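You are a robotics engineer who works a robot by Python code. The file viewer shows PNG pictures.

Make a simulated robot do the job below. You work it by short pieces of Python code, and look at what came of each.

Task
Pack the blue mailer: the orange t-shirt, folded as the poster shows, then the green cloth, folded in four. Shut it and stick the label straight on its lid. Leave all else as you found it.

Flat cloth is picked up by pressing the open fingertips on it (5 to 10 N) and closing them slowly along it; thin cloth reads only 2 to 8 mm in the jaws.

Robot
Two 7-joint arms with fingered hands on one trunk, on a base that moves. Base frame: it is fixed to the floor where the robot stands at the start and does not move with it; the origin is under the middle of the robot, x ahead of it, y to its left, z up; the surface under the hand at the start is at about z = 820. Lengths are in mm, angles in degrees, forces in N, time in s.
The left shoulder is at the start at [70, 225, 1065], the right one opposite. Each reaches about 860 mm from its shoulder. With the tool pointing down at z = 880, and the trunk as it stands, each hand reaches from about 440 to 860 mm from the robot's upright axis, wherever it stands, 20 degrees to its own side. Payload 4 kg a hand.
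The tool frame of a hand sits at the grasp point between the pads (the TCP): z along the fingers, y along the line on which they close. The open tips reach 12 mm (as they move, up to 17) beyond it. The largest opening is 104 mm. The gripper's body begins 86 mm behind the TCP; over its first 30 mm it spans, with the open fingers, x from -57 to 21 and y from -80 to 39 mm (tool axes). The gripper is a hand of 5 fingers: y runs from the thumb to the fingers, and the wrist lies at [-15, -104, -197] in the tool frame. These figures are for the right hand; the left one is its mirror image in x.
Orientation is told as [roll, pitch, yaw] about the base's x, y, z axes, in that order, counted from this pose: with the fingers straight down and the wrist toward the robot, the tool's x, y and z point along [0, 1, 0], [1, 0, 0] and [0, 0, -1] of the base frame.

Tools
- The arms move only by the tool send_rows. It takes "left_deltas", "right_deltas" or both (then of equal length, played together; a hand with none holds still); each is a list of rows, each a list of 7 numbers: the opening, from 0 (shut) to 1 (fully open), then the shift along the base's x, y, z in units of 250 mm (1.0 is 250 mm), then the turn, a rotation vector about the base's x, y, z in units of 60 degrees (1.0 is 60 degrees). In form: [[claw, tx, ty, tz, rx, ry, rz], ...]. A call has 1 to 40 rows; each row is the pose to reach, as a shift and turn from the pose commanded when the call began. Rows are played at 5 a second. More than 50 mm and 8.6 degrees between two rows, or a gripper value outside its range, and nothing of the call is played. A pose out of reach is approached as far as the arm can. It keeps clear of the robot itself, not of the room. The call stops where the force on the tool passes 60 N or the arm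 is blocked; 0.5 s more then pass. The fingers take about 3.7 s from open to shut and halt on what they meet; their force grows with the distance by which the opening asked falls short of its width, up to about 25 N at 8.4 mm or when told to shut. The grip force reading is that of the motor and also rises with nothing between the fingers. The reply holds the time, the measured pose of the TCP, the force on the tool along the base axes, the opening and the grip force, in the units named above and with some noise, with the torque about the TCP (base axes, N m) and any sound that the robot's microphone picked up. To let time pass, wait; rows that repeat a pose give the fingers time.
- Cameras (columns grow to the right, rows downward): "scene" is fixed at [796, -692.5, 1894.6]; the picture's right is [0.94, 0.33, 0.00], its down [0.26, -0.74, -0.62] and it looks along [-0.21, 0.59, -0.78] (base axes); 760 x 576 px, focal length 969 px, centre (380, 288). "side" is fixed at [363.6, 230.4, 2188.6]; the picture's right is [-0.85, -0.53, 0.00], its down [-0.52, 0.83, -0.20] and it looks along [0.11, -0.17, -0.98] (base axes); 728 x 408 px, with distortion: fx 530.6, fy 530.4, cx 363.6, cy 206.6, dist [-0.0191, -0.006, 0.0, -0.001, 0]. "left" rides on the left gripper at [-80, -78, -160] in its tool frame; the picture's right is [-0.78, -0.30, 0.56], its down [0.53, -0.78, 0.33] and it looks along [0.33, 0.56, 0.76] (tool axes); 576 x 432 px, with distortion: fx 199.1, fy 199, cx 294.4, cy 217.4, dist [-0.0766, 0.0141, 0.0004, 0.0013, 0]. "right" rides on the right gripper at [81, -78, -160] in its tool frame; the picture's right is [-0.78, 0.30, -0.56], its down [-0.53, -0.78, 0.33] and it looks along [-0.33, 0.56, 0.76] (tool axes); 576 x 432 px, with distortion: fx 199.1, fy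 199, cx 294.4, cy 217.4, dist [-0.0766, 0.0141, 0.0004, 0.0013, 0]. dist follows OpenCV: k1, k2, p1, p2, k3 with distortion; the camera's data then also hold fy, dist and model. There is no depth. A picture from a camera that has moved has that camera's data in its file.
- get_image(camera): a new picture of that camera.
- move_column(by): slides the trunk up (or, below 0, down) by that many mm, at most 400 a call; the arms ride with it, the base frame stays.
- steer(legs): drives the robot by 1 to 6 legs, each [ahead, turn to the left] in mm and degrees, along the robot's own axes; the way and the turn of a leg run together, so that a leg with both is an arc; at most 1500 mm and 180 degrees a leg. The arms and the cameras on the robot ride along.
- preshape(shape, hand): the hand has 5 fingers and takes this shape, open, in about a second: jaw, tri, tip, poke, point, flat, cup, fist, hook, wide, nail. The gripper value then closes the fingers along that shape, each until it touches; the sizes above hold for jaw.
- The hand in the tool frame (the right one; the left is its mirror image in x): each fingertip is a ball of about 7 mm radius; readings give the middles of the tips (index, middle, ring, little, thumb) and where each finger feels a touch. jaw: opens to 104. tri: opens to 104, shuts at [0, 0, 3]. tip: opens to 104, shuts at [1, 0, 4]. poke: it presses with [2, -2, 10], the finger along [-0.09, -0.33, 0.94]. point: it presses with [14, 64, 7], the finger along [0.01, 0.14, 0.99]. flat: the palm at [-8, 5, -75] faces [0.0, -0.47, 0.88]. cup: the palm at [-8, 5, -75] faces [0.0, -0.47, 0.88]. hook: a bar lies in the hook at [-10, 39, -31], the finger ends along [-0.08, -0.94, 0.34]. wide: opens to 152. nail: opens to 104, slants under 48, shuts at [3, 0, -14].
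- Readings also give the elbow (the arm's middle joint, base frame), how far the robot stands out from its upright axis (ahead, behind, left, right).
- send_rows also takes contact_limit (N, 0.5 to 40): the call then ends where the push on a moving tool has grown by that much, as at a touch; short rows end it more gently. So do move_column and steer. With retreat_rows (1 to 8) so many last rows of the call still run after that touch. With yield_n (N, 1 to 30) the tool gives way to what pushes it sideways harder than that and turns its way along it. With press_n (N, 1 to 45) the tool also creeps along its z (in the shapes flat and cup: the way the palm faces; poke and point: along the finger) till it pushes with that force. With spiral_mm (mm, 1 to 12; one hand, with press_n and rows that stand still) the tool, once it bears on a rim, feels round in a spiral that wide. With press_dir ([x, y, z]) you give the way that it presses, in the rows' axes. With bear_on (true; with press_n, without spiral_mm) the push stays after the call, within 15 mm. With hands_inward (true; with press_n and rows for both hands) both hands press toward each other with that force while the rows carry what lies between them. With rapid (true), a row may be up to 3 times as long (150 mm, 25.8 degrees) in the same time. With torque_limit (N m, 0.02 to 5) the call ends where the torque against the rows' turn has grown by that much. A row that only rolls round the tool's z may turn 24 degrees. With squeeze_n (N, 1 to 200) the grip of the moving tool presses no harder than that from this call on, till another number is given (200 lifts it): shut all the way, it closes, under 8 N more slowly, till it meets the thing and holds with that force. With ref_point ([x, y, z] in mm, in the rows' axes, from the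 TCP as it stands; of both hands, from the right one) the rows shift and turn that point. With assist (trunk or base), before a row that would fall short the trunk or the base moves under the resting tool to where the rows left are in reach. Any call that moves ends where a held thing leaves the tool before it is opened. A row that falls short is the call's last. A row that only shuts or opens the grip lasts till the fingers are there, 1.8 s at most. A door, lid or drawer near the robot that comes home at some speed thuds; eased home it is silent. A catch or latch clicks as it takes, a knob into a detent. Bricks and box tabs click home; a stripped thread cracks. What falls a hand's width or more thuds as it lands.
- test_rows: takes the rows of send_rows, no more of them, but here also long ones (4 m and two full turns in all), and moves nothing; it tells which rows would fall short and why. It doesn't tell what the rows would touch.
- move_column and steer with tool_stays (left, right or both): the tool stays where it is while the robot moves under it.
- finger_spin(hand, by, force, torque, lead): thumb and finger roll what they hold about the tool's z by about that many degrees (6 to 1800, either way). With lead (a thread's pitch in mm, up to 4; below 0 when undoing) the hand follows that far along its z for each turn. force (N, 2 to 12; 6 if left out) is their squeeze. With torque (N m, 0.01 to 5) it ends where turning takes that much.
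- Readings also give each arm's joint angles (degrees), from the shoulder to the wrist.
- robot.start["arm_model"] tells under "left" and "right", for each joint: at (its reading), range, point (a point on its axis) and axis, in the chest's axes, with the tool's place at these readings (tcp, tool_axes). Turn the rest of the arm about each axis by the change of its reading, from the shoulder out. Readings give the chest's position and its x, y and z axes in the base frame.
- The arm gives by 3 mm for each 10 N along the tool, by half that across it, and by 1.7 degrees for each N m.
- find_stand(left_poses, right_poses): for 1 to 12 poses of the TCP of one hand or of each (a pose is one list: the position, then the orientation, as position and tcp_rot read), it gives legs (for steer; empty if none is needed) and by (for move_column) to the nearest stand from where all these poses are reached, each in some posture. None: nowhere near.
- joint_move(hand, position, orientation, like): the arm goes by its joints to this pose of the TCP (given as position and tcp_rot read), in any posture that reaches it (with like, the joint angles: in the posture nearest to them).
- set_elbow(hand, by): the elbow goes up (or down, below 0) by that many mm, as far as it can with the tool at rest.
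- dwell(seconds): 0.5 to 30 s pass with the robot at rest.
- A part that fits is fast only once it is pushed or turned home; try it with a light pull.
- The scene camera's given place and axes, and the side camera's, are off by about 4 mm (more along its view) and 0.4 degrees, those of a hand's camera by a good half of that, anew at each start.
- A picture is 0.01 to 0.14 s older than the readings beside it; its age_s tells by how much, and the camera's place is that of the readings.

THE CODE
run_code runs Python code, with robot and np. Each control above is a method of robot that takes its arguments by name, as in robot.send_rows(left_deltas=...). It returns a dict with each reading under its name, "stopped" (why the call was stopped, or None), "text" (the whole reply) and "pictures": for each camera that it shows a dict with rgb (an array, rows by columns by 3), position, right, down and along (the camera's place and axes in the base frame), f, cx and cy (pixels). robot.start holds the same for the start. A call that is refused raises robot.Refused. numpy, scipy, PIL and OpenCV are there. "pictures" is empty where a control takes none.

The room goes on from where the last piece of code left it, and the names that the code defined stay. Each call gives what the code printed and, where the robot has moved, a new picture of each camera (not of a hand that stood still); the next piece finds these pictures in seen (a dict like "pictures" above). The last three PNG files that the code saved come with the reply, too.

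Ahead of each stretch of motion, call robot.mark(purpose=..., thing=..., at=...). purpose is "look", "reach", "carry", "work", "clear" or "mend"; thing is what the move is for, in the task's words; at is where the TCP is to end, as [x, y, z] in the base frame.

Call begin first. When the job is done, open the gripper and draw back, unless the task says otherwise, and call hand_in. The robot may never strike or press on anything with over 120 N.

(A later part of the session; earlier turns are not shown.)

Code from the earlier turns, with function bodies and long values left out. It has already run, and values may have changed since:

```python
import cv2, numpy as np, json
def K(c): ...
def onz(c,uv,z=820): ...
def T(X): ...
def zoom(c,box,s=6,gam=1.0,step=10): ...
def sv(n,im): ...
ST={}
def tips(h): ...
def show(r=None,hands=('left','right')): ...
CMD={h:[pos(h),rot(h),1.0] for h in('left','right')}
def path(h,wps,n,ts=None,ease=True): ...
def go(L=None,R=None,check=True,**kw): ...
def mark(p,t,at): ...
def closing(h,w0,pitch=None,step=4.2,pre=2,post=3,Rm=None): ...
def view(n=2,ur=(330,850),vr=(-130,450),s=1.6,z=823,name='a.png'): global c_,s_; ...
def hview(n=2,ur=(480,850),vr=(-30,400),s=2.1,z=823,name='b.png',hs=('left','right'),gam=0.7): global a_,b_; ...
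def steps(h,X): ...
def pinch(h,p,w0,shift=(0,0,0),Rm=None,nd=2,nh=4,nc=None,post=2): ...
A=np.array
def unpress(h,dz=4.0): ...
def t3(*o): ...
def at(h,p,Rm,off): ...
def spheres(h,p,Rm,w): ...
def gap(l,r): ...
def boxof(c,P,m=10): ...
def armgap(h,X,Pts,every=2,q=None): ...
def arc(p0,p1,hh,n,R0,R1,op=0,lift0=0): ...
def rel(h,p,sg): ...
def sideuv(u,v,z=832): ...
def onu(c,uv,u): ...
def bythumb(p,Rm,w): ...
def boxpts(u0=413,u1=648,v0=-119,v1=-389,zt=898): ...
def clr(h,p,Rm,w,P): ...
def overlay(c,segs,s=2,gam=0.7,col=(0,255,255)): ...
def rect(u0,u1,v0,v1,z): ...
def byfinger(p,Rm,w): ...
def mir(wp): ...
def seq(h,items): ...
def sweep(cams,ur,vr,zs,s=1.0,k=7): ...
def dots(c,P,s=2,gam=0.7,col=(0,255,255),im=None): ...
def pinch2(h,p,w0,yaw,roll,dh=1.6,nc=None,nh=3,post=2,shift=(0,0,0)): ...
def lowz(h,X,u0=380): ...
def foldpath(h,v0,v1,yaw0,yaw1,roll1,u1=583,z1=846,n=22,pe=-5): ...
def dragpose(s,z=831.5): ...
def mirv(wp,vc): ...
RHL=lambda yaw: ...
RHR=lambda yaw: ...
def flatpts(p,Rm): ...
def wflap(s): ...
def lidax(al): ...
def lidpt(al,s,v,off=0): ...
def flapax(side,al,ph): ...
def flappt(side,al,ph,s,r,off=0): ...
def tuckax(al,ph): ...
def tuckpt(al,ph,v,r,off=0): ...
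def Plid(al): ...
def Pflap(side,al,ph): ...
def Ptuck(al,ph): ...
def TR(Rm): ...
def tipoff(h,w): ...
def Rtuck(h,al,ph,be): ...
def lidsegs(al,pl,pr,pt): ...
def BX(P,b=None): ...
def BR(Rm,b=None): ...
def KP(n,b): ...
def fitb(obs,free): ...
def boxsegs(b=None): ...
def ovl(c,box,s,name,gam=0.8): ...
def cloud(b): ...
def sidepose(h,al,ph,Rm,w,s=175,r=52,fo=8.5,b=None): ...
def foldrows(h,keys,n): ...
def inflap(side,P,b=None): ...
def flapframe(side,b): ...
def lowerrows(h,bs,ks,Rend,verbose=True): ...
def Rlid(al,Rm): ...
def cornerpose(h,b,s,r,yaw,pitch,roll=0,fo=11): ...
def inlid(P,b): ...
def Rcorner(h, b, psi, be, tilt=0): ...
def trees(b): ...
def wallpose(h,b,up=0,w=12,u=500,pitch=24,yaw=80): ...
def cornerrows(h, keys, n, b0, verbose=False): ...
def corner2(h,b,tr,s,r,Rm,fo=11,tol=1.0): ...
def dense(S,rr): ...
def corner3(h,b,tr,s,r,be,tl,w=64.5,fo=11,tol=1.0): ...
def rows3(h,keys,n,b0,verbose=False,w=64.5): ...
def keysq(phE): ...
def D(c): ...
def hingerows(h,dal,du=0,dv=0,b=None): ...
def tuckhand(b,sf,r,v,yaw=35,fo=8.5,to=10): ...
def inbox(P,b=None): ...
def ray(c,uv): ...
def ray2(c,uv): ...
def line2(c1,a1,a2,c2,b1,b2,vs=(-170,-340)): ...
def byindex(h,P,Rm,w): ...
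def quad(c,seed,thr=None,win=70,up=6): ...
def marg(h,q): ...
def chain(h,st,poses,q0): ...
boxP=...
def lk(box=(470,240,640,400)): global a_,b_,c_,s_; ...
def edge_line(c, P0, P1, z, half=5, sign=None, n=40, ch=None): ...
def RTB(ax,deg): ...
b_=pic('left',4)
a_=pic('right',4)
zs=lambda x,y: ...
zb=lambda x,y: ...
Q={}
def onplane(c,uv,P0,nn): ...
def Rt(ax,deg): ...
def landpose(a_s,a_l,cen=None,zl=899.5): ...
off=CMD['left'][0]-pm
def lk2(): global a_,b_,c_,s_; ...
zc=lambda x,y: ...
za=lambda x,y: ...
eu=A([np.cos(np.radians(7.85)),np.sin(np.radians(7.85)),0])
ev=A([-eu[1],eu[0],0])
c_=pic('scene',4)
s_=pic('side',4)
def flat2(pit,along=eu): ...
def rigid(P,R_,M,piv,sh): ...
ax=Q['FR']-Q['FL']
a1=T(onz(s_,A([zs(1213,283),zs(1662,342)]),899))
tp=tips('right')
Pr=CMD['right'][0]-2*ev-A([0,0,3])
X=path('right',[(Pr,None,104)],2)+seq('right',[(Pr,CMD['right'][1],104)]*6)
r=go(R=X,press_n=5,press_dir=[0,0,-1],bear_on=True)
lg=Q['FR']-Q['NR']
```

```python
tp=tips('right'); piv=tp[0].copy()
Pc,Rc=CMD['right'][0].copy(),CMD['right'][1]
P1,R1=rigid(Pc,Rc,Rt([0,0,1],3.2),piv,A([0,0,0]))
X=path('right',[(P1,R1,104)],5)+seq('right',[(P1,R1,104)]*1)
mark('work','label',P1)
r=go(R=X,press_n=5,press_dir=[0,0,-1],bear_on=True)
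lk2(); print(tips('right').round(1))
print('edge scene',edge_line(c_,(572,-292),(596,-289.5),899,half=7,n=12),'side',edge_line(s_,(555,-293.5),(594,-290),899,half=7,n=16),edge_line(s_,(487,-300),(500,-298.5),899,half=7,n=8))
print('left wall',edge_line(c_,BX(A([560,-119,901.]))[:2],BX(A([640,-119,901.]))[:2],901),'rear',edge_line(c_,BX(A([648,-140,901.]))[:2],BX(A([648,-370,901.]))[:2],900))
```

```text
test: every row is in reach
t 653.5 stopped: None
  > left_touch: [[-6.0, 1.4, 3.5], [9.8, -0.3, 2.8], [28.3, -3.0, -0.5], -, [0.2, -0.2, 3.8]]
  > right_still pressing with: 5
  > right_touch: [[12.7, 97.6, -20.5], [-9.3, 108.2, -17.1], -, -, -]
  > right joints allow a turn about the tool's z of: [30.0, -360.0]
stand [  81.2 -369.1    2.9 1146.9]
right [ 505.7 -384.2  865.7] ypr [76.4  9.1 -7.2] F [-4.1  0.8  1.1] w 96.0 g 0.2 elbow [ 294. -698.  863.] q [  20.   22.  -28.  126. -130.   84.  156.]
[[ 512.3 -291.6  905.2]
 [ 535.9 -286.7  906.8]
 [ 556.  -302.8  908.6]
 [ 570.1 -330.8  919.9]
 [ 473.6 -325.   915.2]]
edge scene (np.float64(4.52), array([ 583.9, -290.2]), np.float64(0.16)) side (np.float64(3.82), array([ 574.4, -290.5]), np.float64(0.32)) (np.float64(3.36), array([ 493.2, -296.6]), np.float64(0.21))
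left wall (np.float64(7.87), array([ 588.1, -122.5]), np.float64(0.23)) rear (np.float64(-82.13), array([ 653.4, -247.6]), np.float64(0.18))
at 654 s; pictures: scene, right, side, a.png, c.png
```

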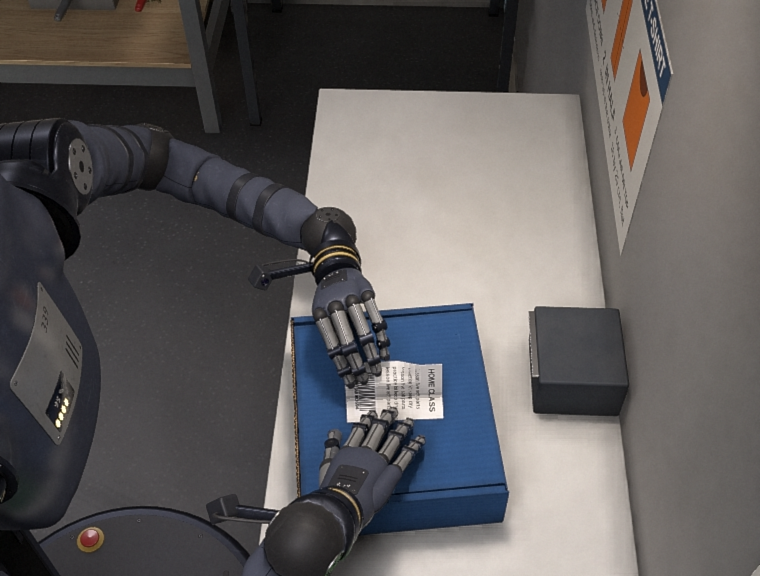

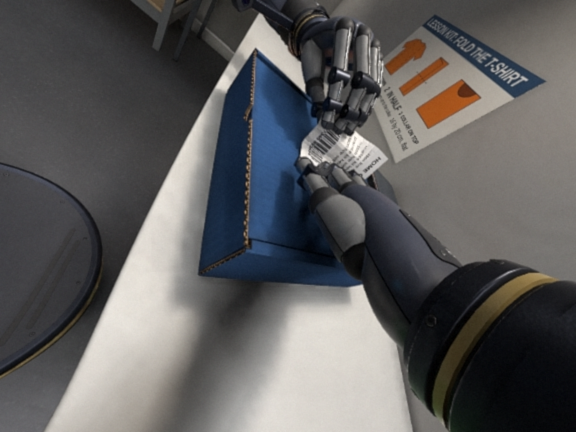

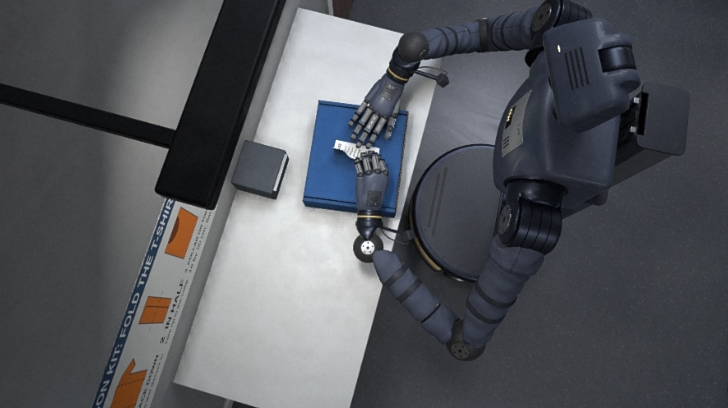

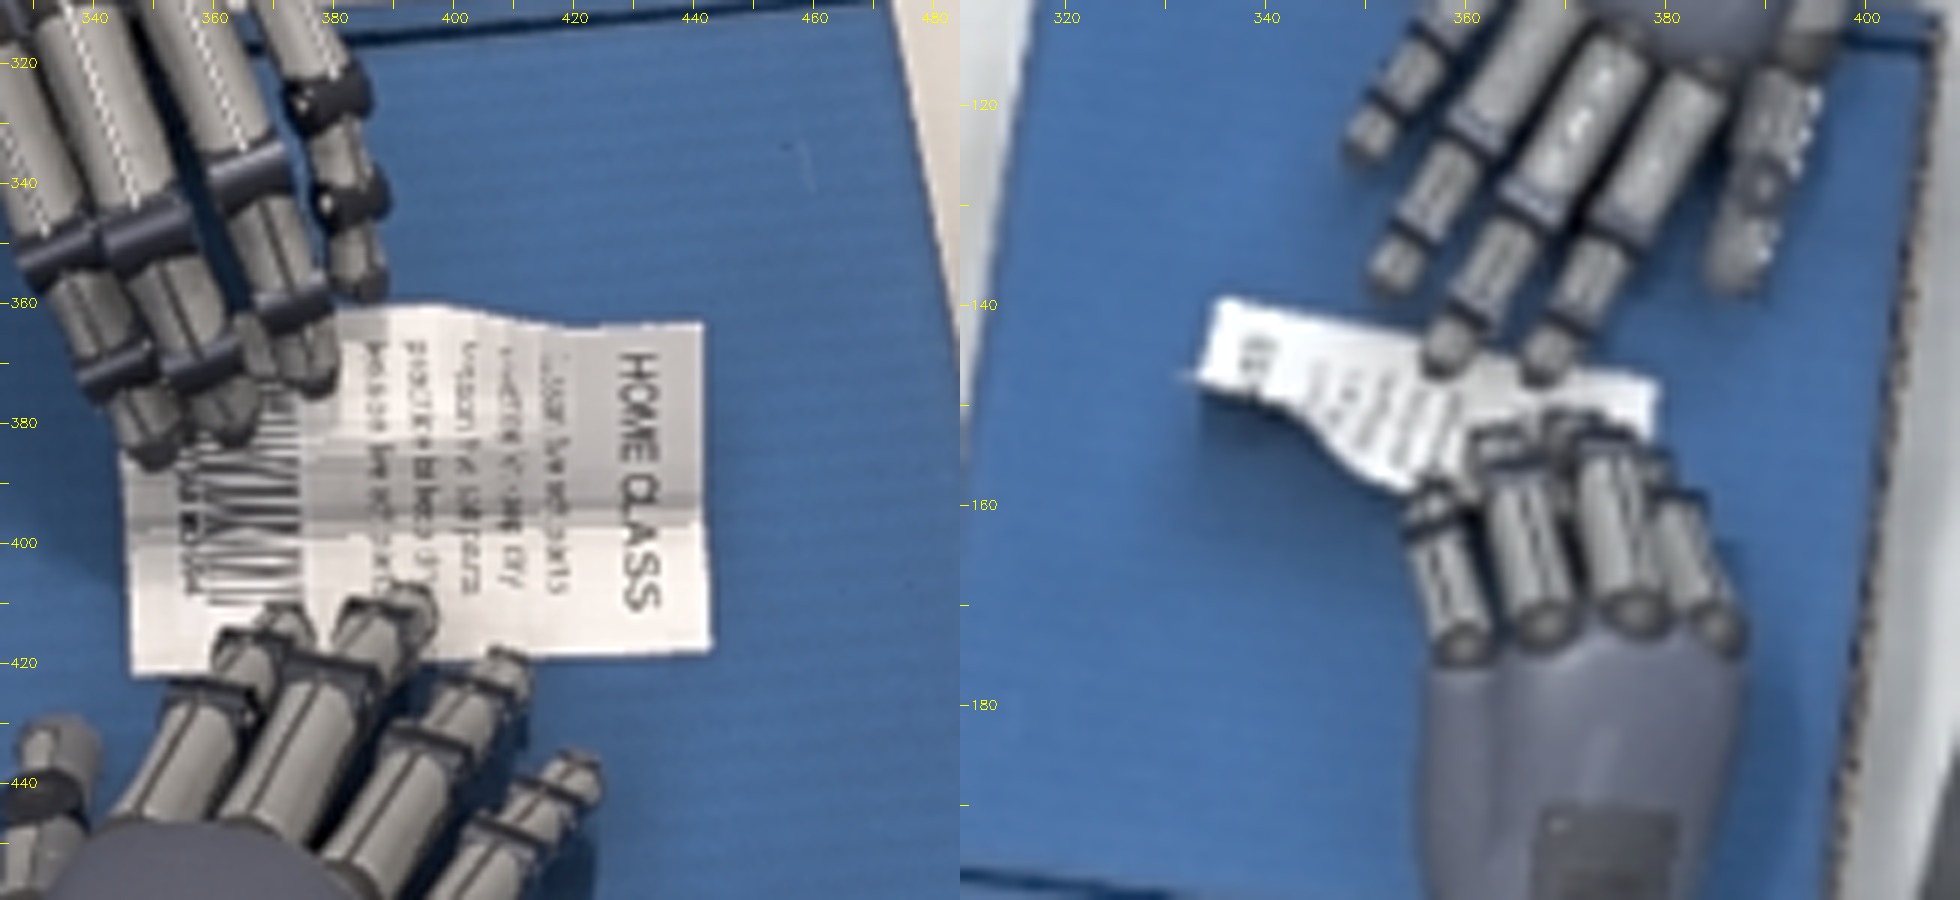

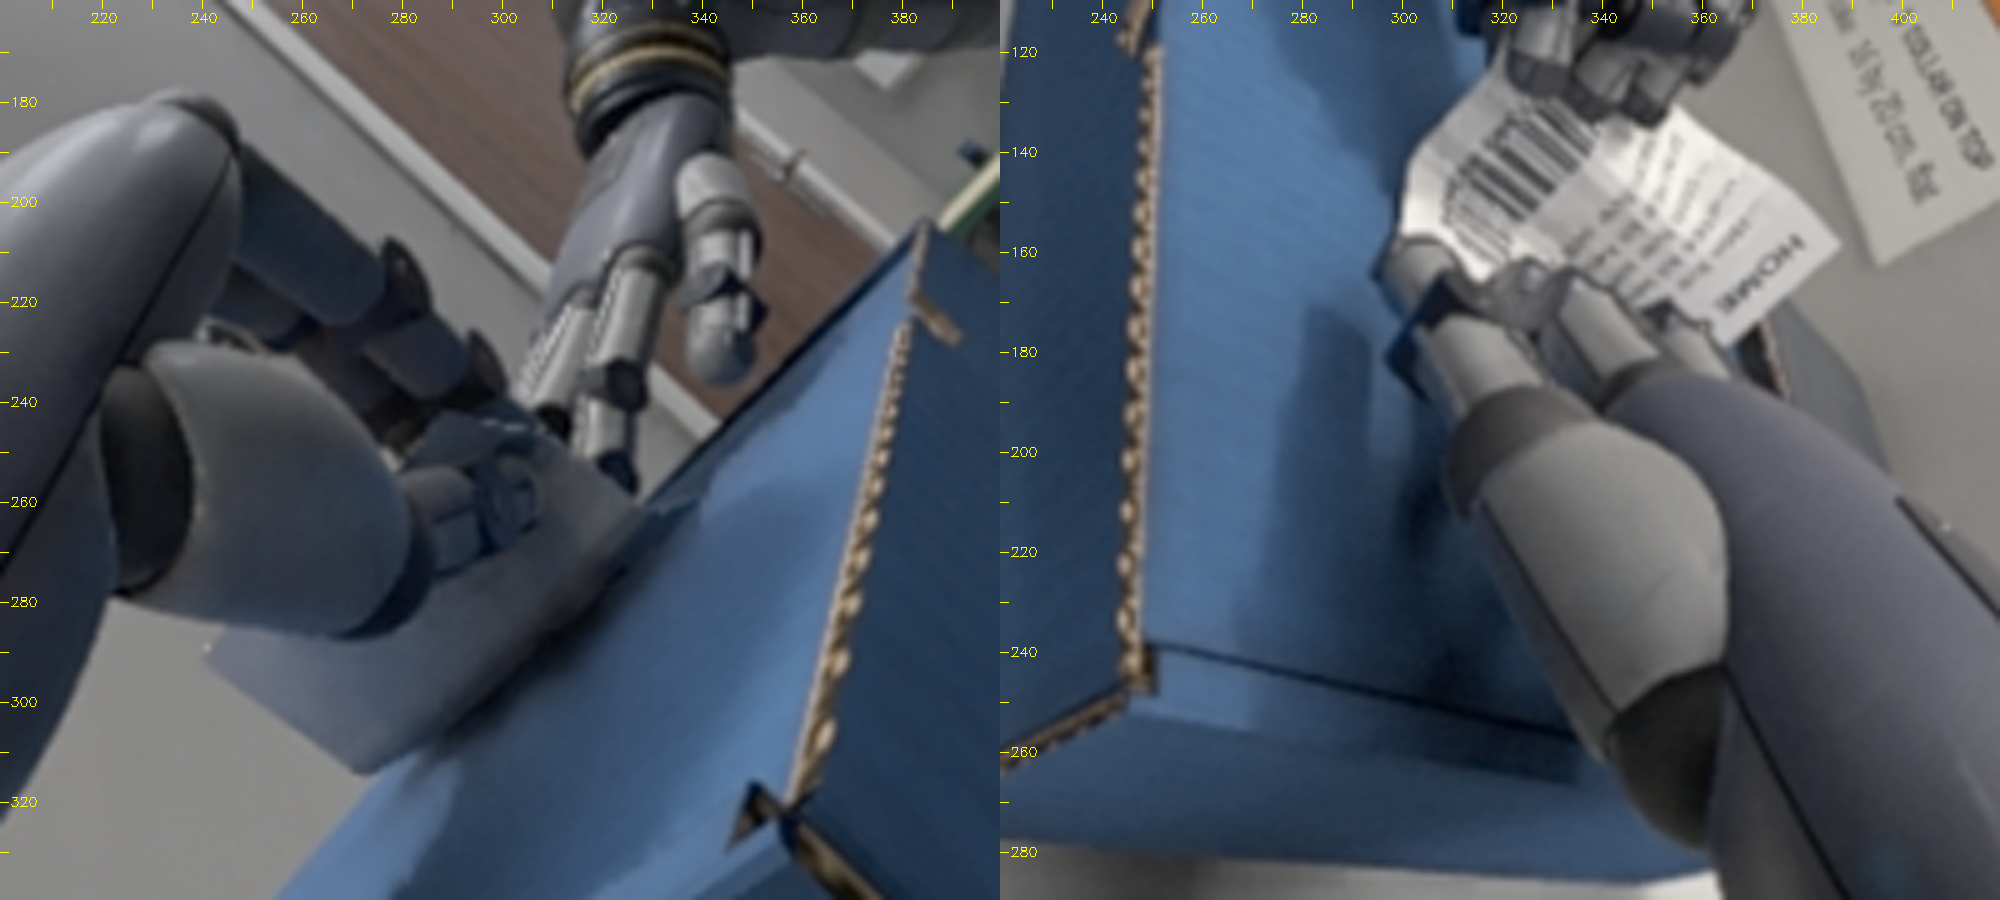

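```python
tp=tips('right'); piv=(tp[0]+tp[1])/2
Pc,Rc=CMD['left'][0].copy(),CMD['left'][1]
P1,R1=rigid(Pc,Rc,Rt([0,0,1],3.0),piv,A([0,0,-1.0])); print((P1-Pc).round(1))
X=path('left',[(P1,R1,0)],4)
mark('work','label',P1)
r=go(L=X)
lk2()
def redge():
    e1=edge_line(c_,(572,-292),(595,-289.5),899,half=9,n=12); e2=edge_line(s_,(555,-293.5),(594,-290),899,half=9,n=16); e3=edge_line(s_,(489,-300),(501,-298.5),899,half=9,n=8)
    d=e2[1]-e3[1]; print(e1,e2,e3,'side chord',round(np.degrees(np.arctan2(d[1],d[0])),2))
redge()
```

```text
[-1.6 -1.7 -1. ]
test: every row is in reach
t 654.9 stopped: None
  > left_touch: [[-6.4, -0.2, 3.9], [10.0, -0.9, 3.2], [28.1, -3.8, 0.0], -, [1.3, -1.3, 2.8]]
  > right_still pressing with: 5
  > right_touch: [[13.0, 97.1, -18.7], [-10.4, 108.5, -15.8], -, -, -]
  > left joints allow a turn about the tool's z of: [190.0, -90.0]
stand [  81.1 -369.3    2.9 1146.9]
left [ 488.6 -259.   934.3] ypr [-97.6  57.8  30.1] F [ 0.6 -1.4 -0.5] w 0.0 g 7.8 elbow [160. 110. 932.] q [  4.  50. -23. 117. -35.  42.  71.]
(np.float64(8.08), array([ 582.9, -285.4]), np.float64(0.19)) (np.float64(7.64), array([ 574. , -286.4]), np.float64(0.33)) (np.float64(12.84), array([ 494.7, -296.8]), np.float64(0.33)) side chord 7.47
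at 655 s; pictures: scene, right, side, a.png, c.png
```

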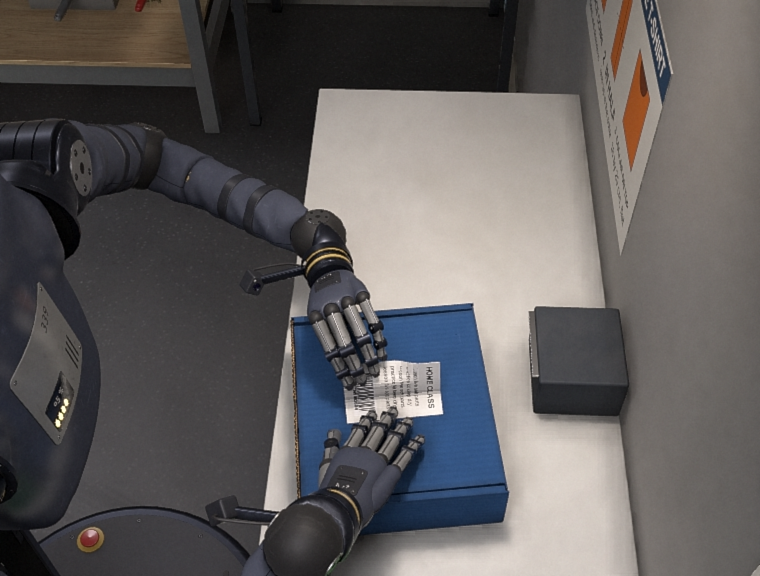

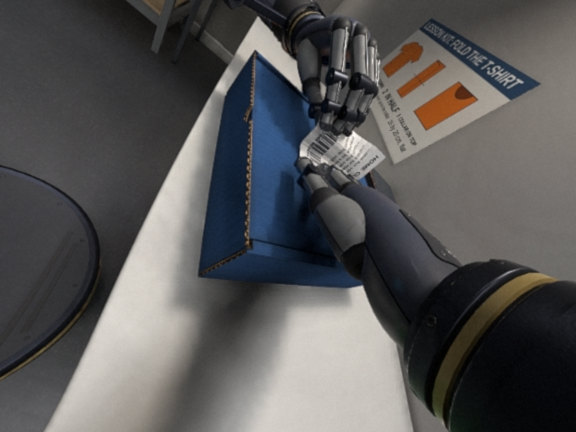

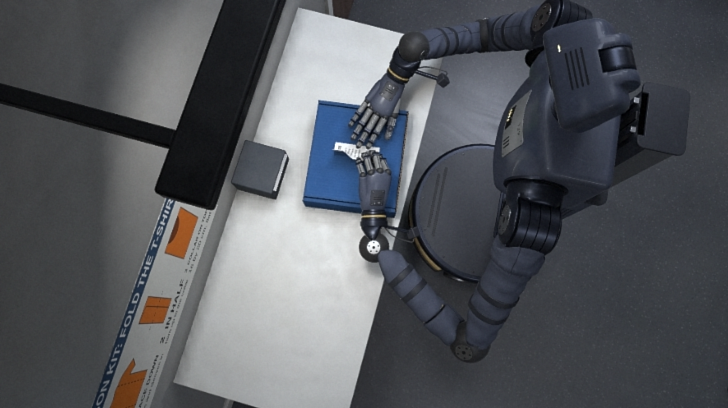

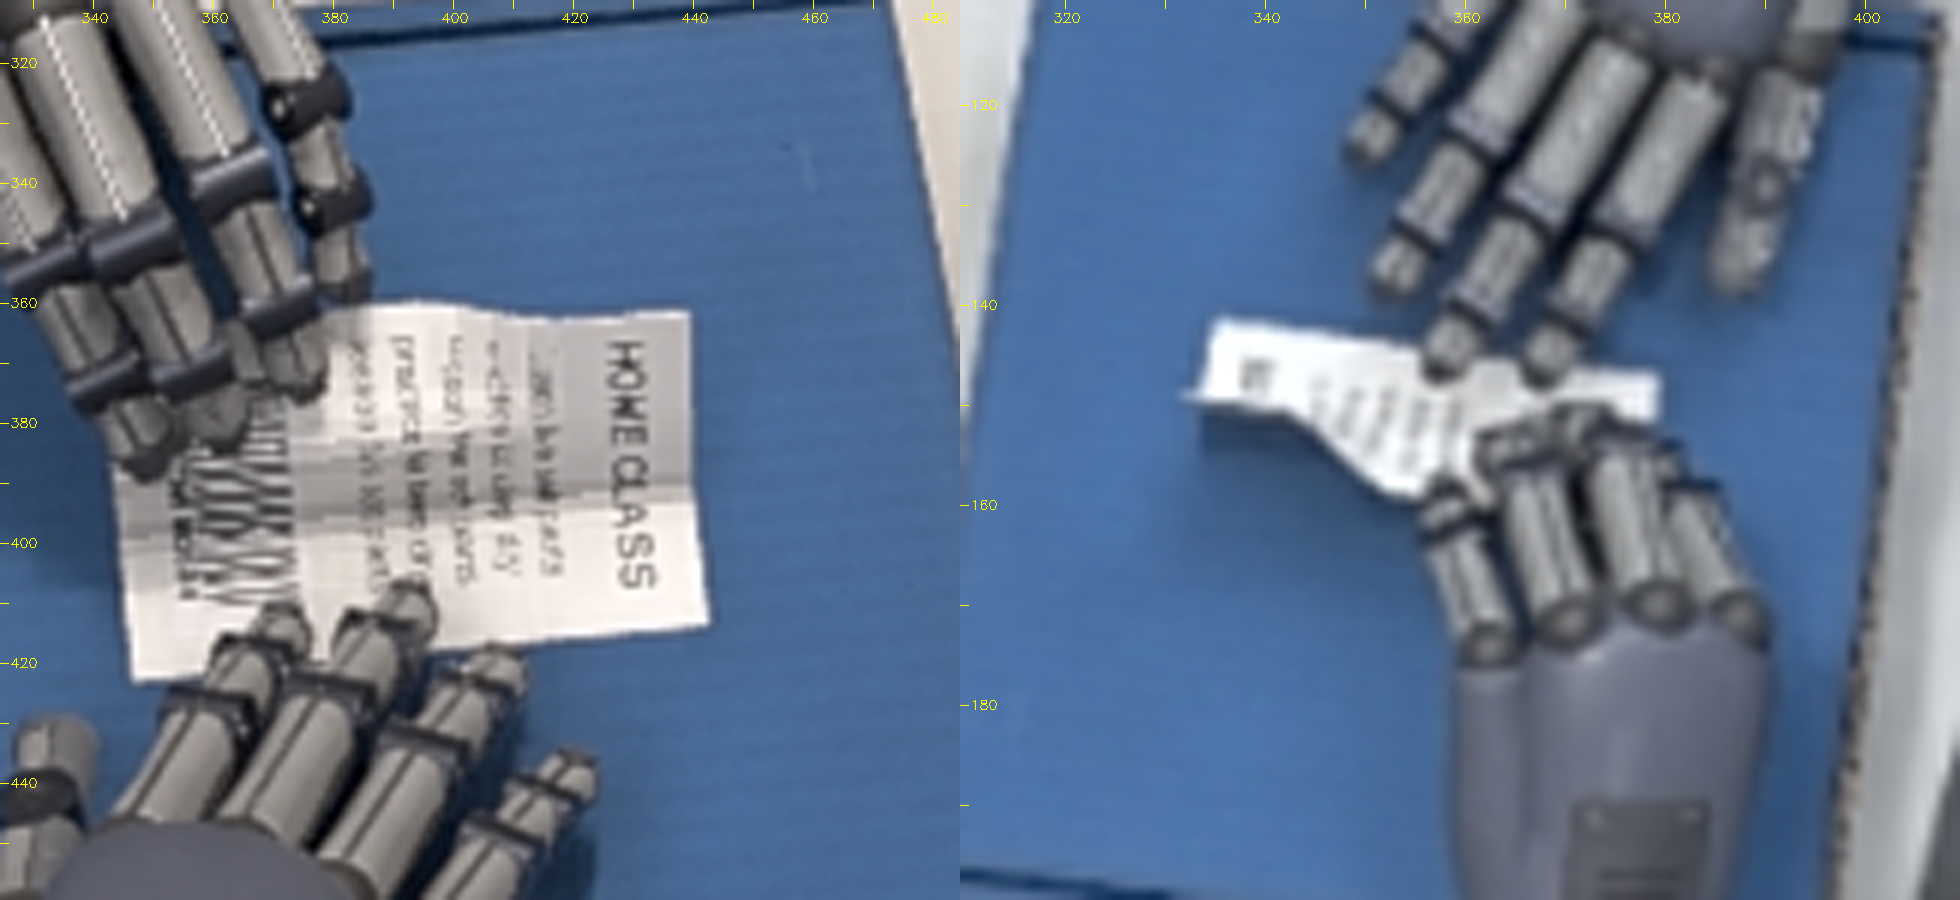

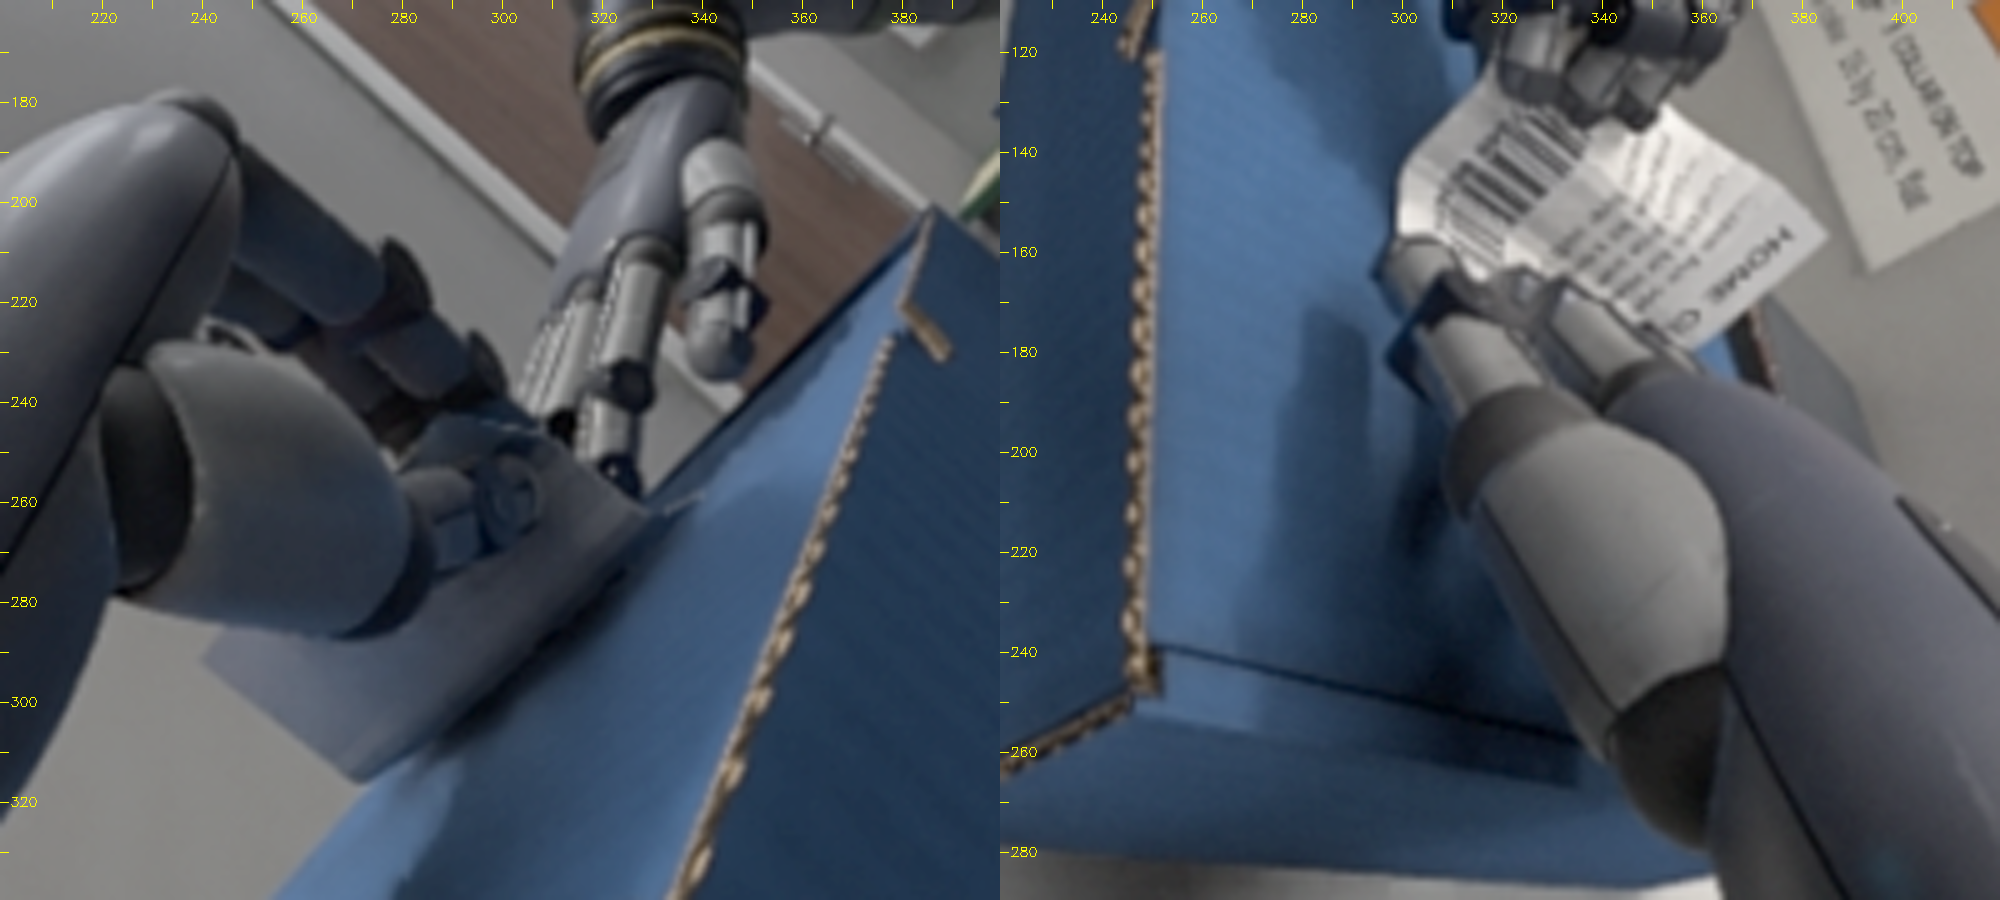

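```python
Pc,Rc=CMD['left'][0].copy(),CMD['left'][1]
dw=-0.45*eu+0.89*ev
X=seq('left',[(Pc,Rc,6),(Pc+A([0,0,0.5]),Rc,12),(Pc+A([0,0,1]),Rc,16),(Pc+dw*2+A([0,0,1.5]),Rc,18),(Pc+dw*7+A([0,0,2]),Rc,18),(Pc+dw*14+A([0,0,2]),Rc,18),(Pc+dw*23+A([0,0,2]),Rc,18),(Pc+dw*33+A([0,0,3]),Rc,18),(Pc+dw*44+A([0,0,6]),Rc,18),(Pc+dw*54+A([0,0,10]),Rc,18),(Pc+dw*60+A([0,0,13]),Rc,18)])
print([clr('left',p_-off,R_,w*104,boxP)[0] for p_,R_,w in X])
mark('clear','label',X[-1][0])
r=go(L=X)
lk2(); redge()
```

```text
[6, 6, 6, 6, 7, 6, 7, 7, 11, 14, 17]
test: every row is in reach
t 659.1 stopped: None
  > left_touch: [-, -, -, -, [0.6, -9.8, 4.2]]
  > right_still pressing with: 5
  > right_touch: [[11.2, 94.6, -18.6], [-10.3, 105.3, -15.9], -, -, -]
  > left joints allow a turn about the tool's z of: [160.0, -70.0]
stand [  80.8 -369.3    2.9 1146.9]
left [ 454.5 -209.7  946.4] ypr [-97.6  57.9  30.1] F [-0.7 -1.2  0.6] w 18.2 g 0.1 elbow [114. 135. 966.] q [-10.  57. -10. 120. -27.  47.  66.]
(np.float64(11.89), array([ 583.6, -291.5]), np.float64(1.98)) (np.float64(14.66), array([ 574.7, -293.9]), np.float64(2.79)) (np.float64(-45.19), array([ 495. , -299.2]), np.float64(1.3)) side chord 3.8
at 659 s; pictures: scene, left, side, a.png, c.png
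```

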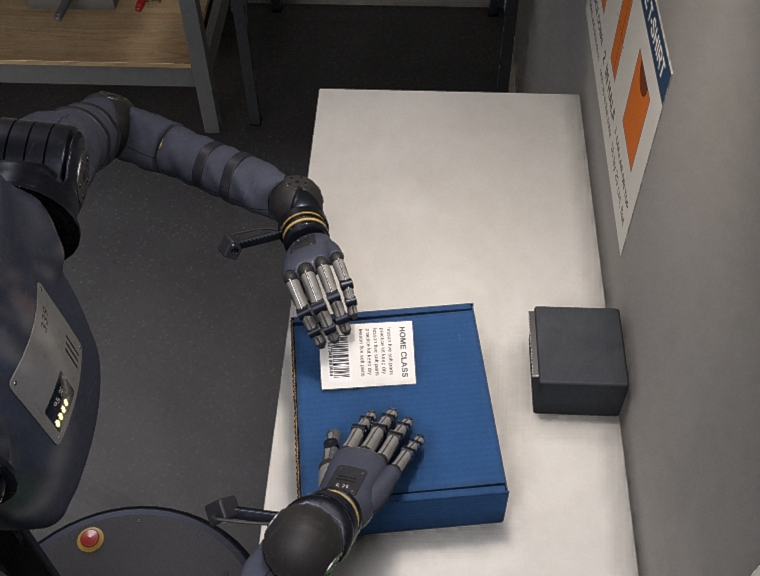

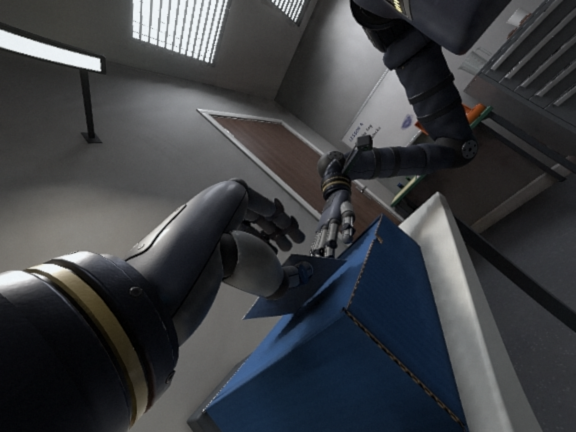

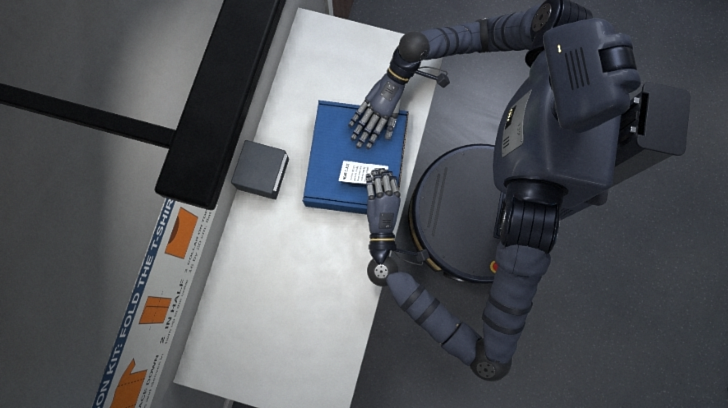

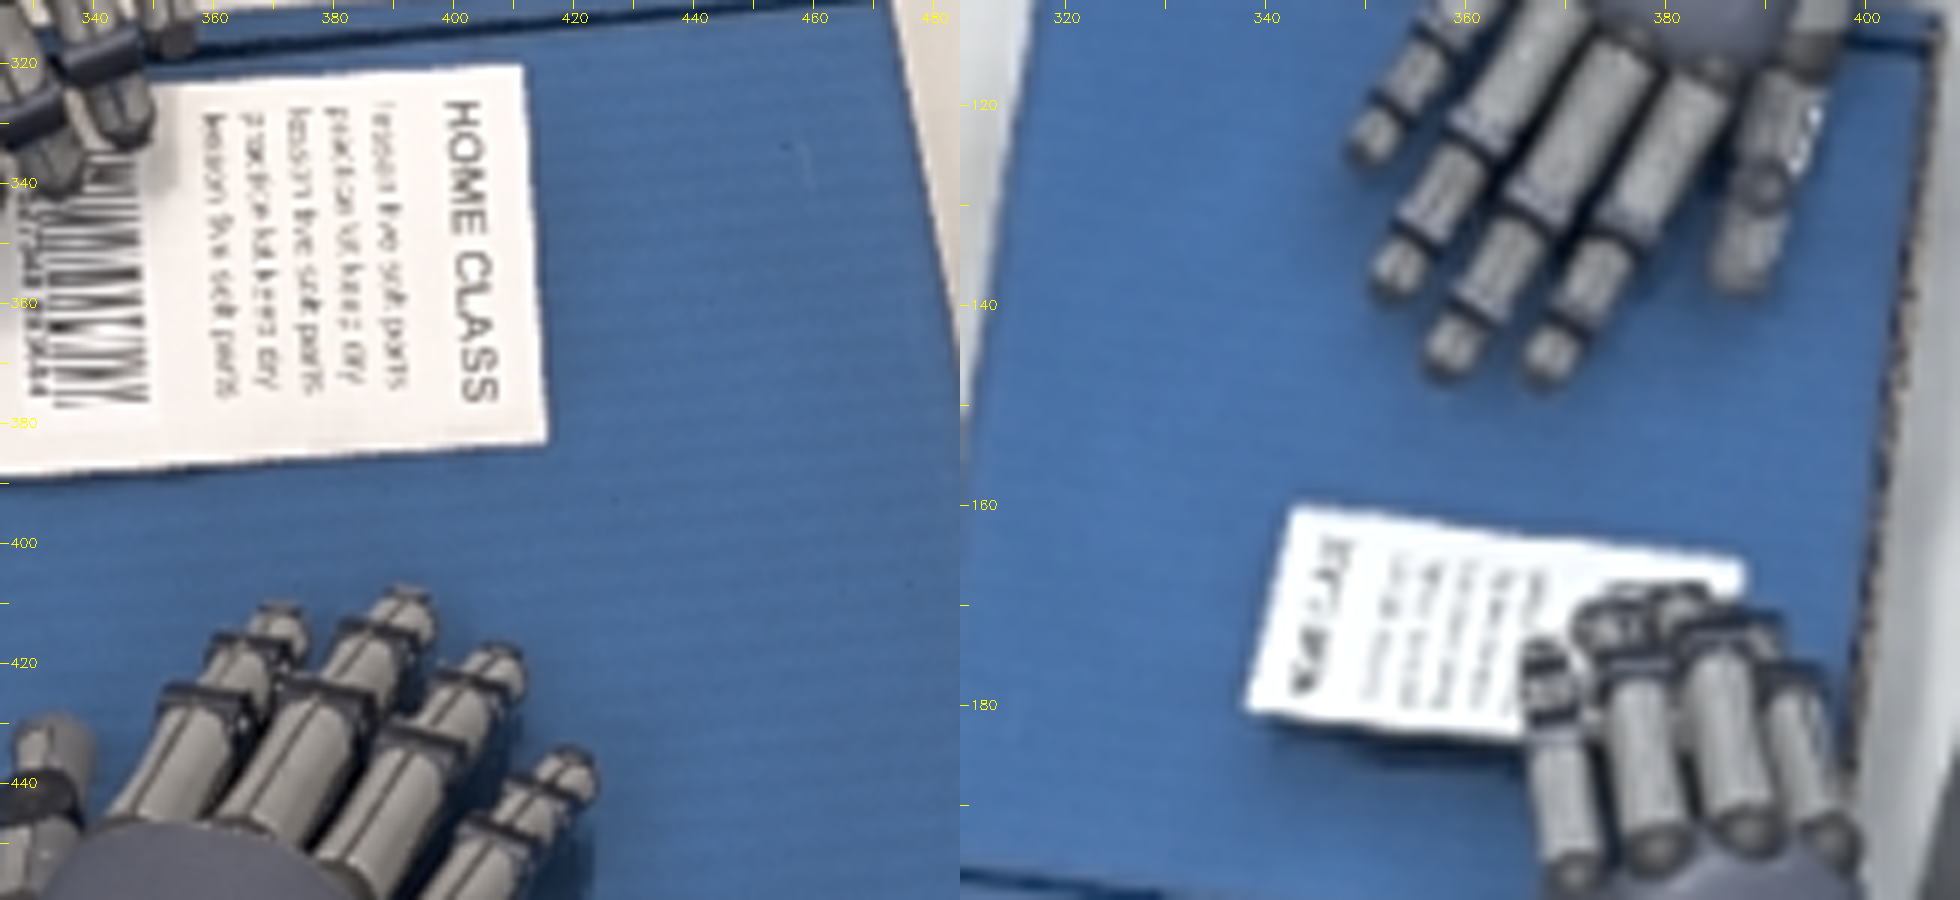

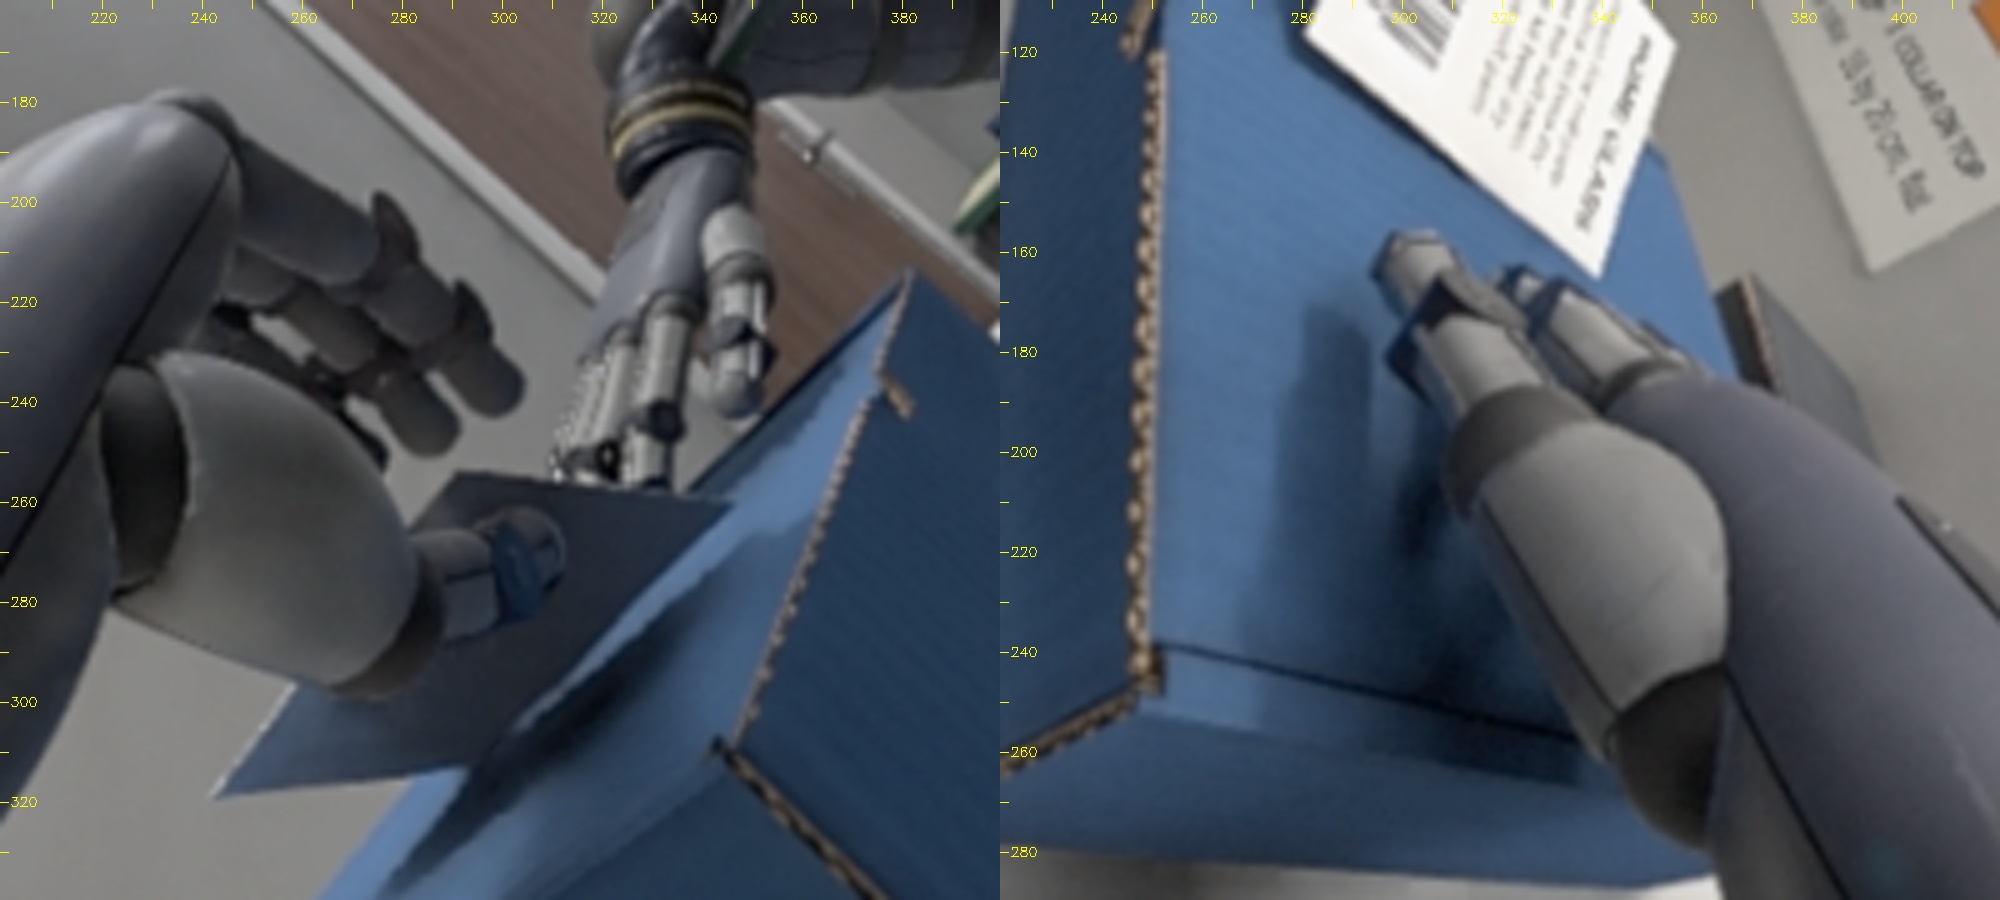

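```python
show(); print(tips('right').round(1)); print(tips('left').round(1)); print(ST['left_fingertips'])
sv('a.png',np.hstack([zoom(c_,(295,285,455,435),6,0.8),zoom(s_,(320,135,420,225),10,0.8)]))
sv('c.png',np.hstack([zoom(b_,(225,220,365,346),7,0.55),zoom(a_,(240,50,380,176),7,0.7)]))
```

```text
stand [  80.8 -369.3    2.9 1146.9]
left [ 454.5 -209.7  946.4] ypr [-97.6  57.9  30.1] F [-0.7 -1.2  0.6] w 18.2 g 0.1 elbow [114. 135. 966.] q [-10.  57. -10. 120. -27.  47.  66.]
right [ 505.1 -383.4  865.3] ypr [76.5  9.7 -7.4] F [-3.1  0.4  4.7] w 0.0 g 0.0 elbow [ 291. -698.  862.] q [  20.   22.  -28.  126. -129.   83.  155.]
[[ 511.1 -291.4  903.7]
 [ 537.  -287.8  903.4]
 [ 555.1 -302.3  909.2]
 [ 569.1 -330.4  920.4]
 [ 472.6 -324.7  915.2]]
[[ 449.1 -223.6  956.1]
 [ 464.5 -217.8  961.1]
 [ 477.8 -210.   968.3]
 [ 486.7 -197.3  978.6]
 [ 457.3 -202.4  930.1]]
[[-6.7, 15.9, 4.4], [10.5, 16.0, 3.7], [27.0, 17.1, -0.5], [41.8, 18.5, -11.8], [0.4, -17.9, 2.8]]
at 659 s; pictures: a.png, c.png
```

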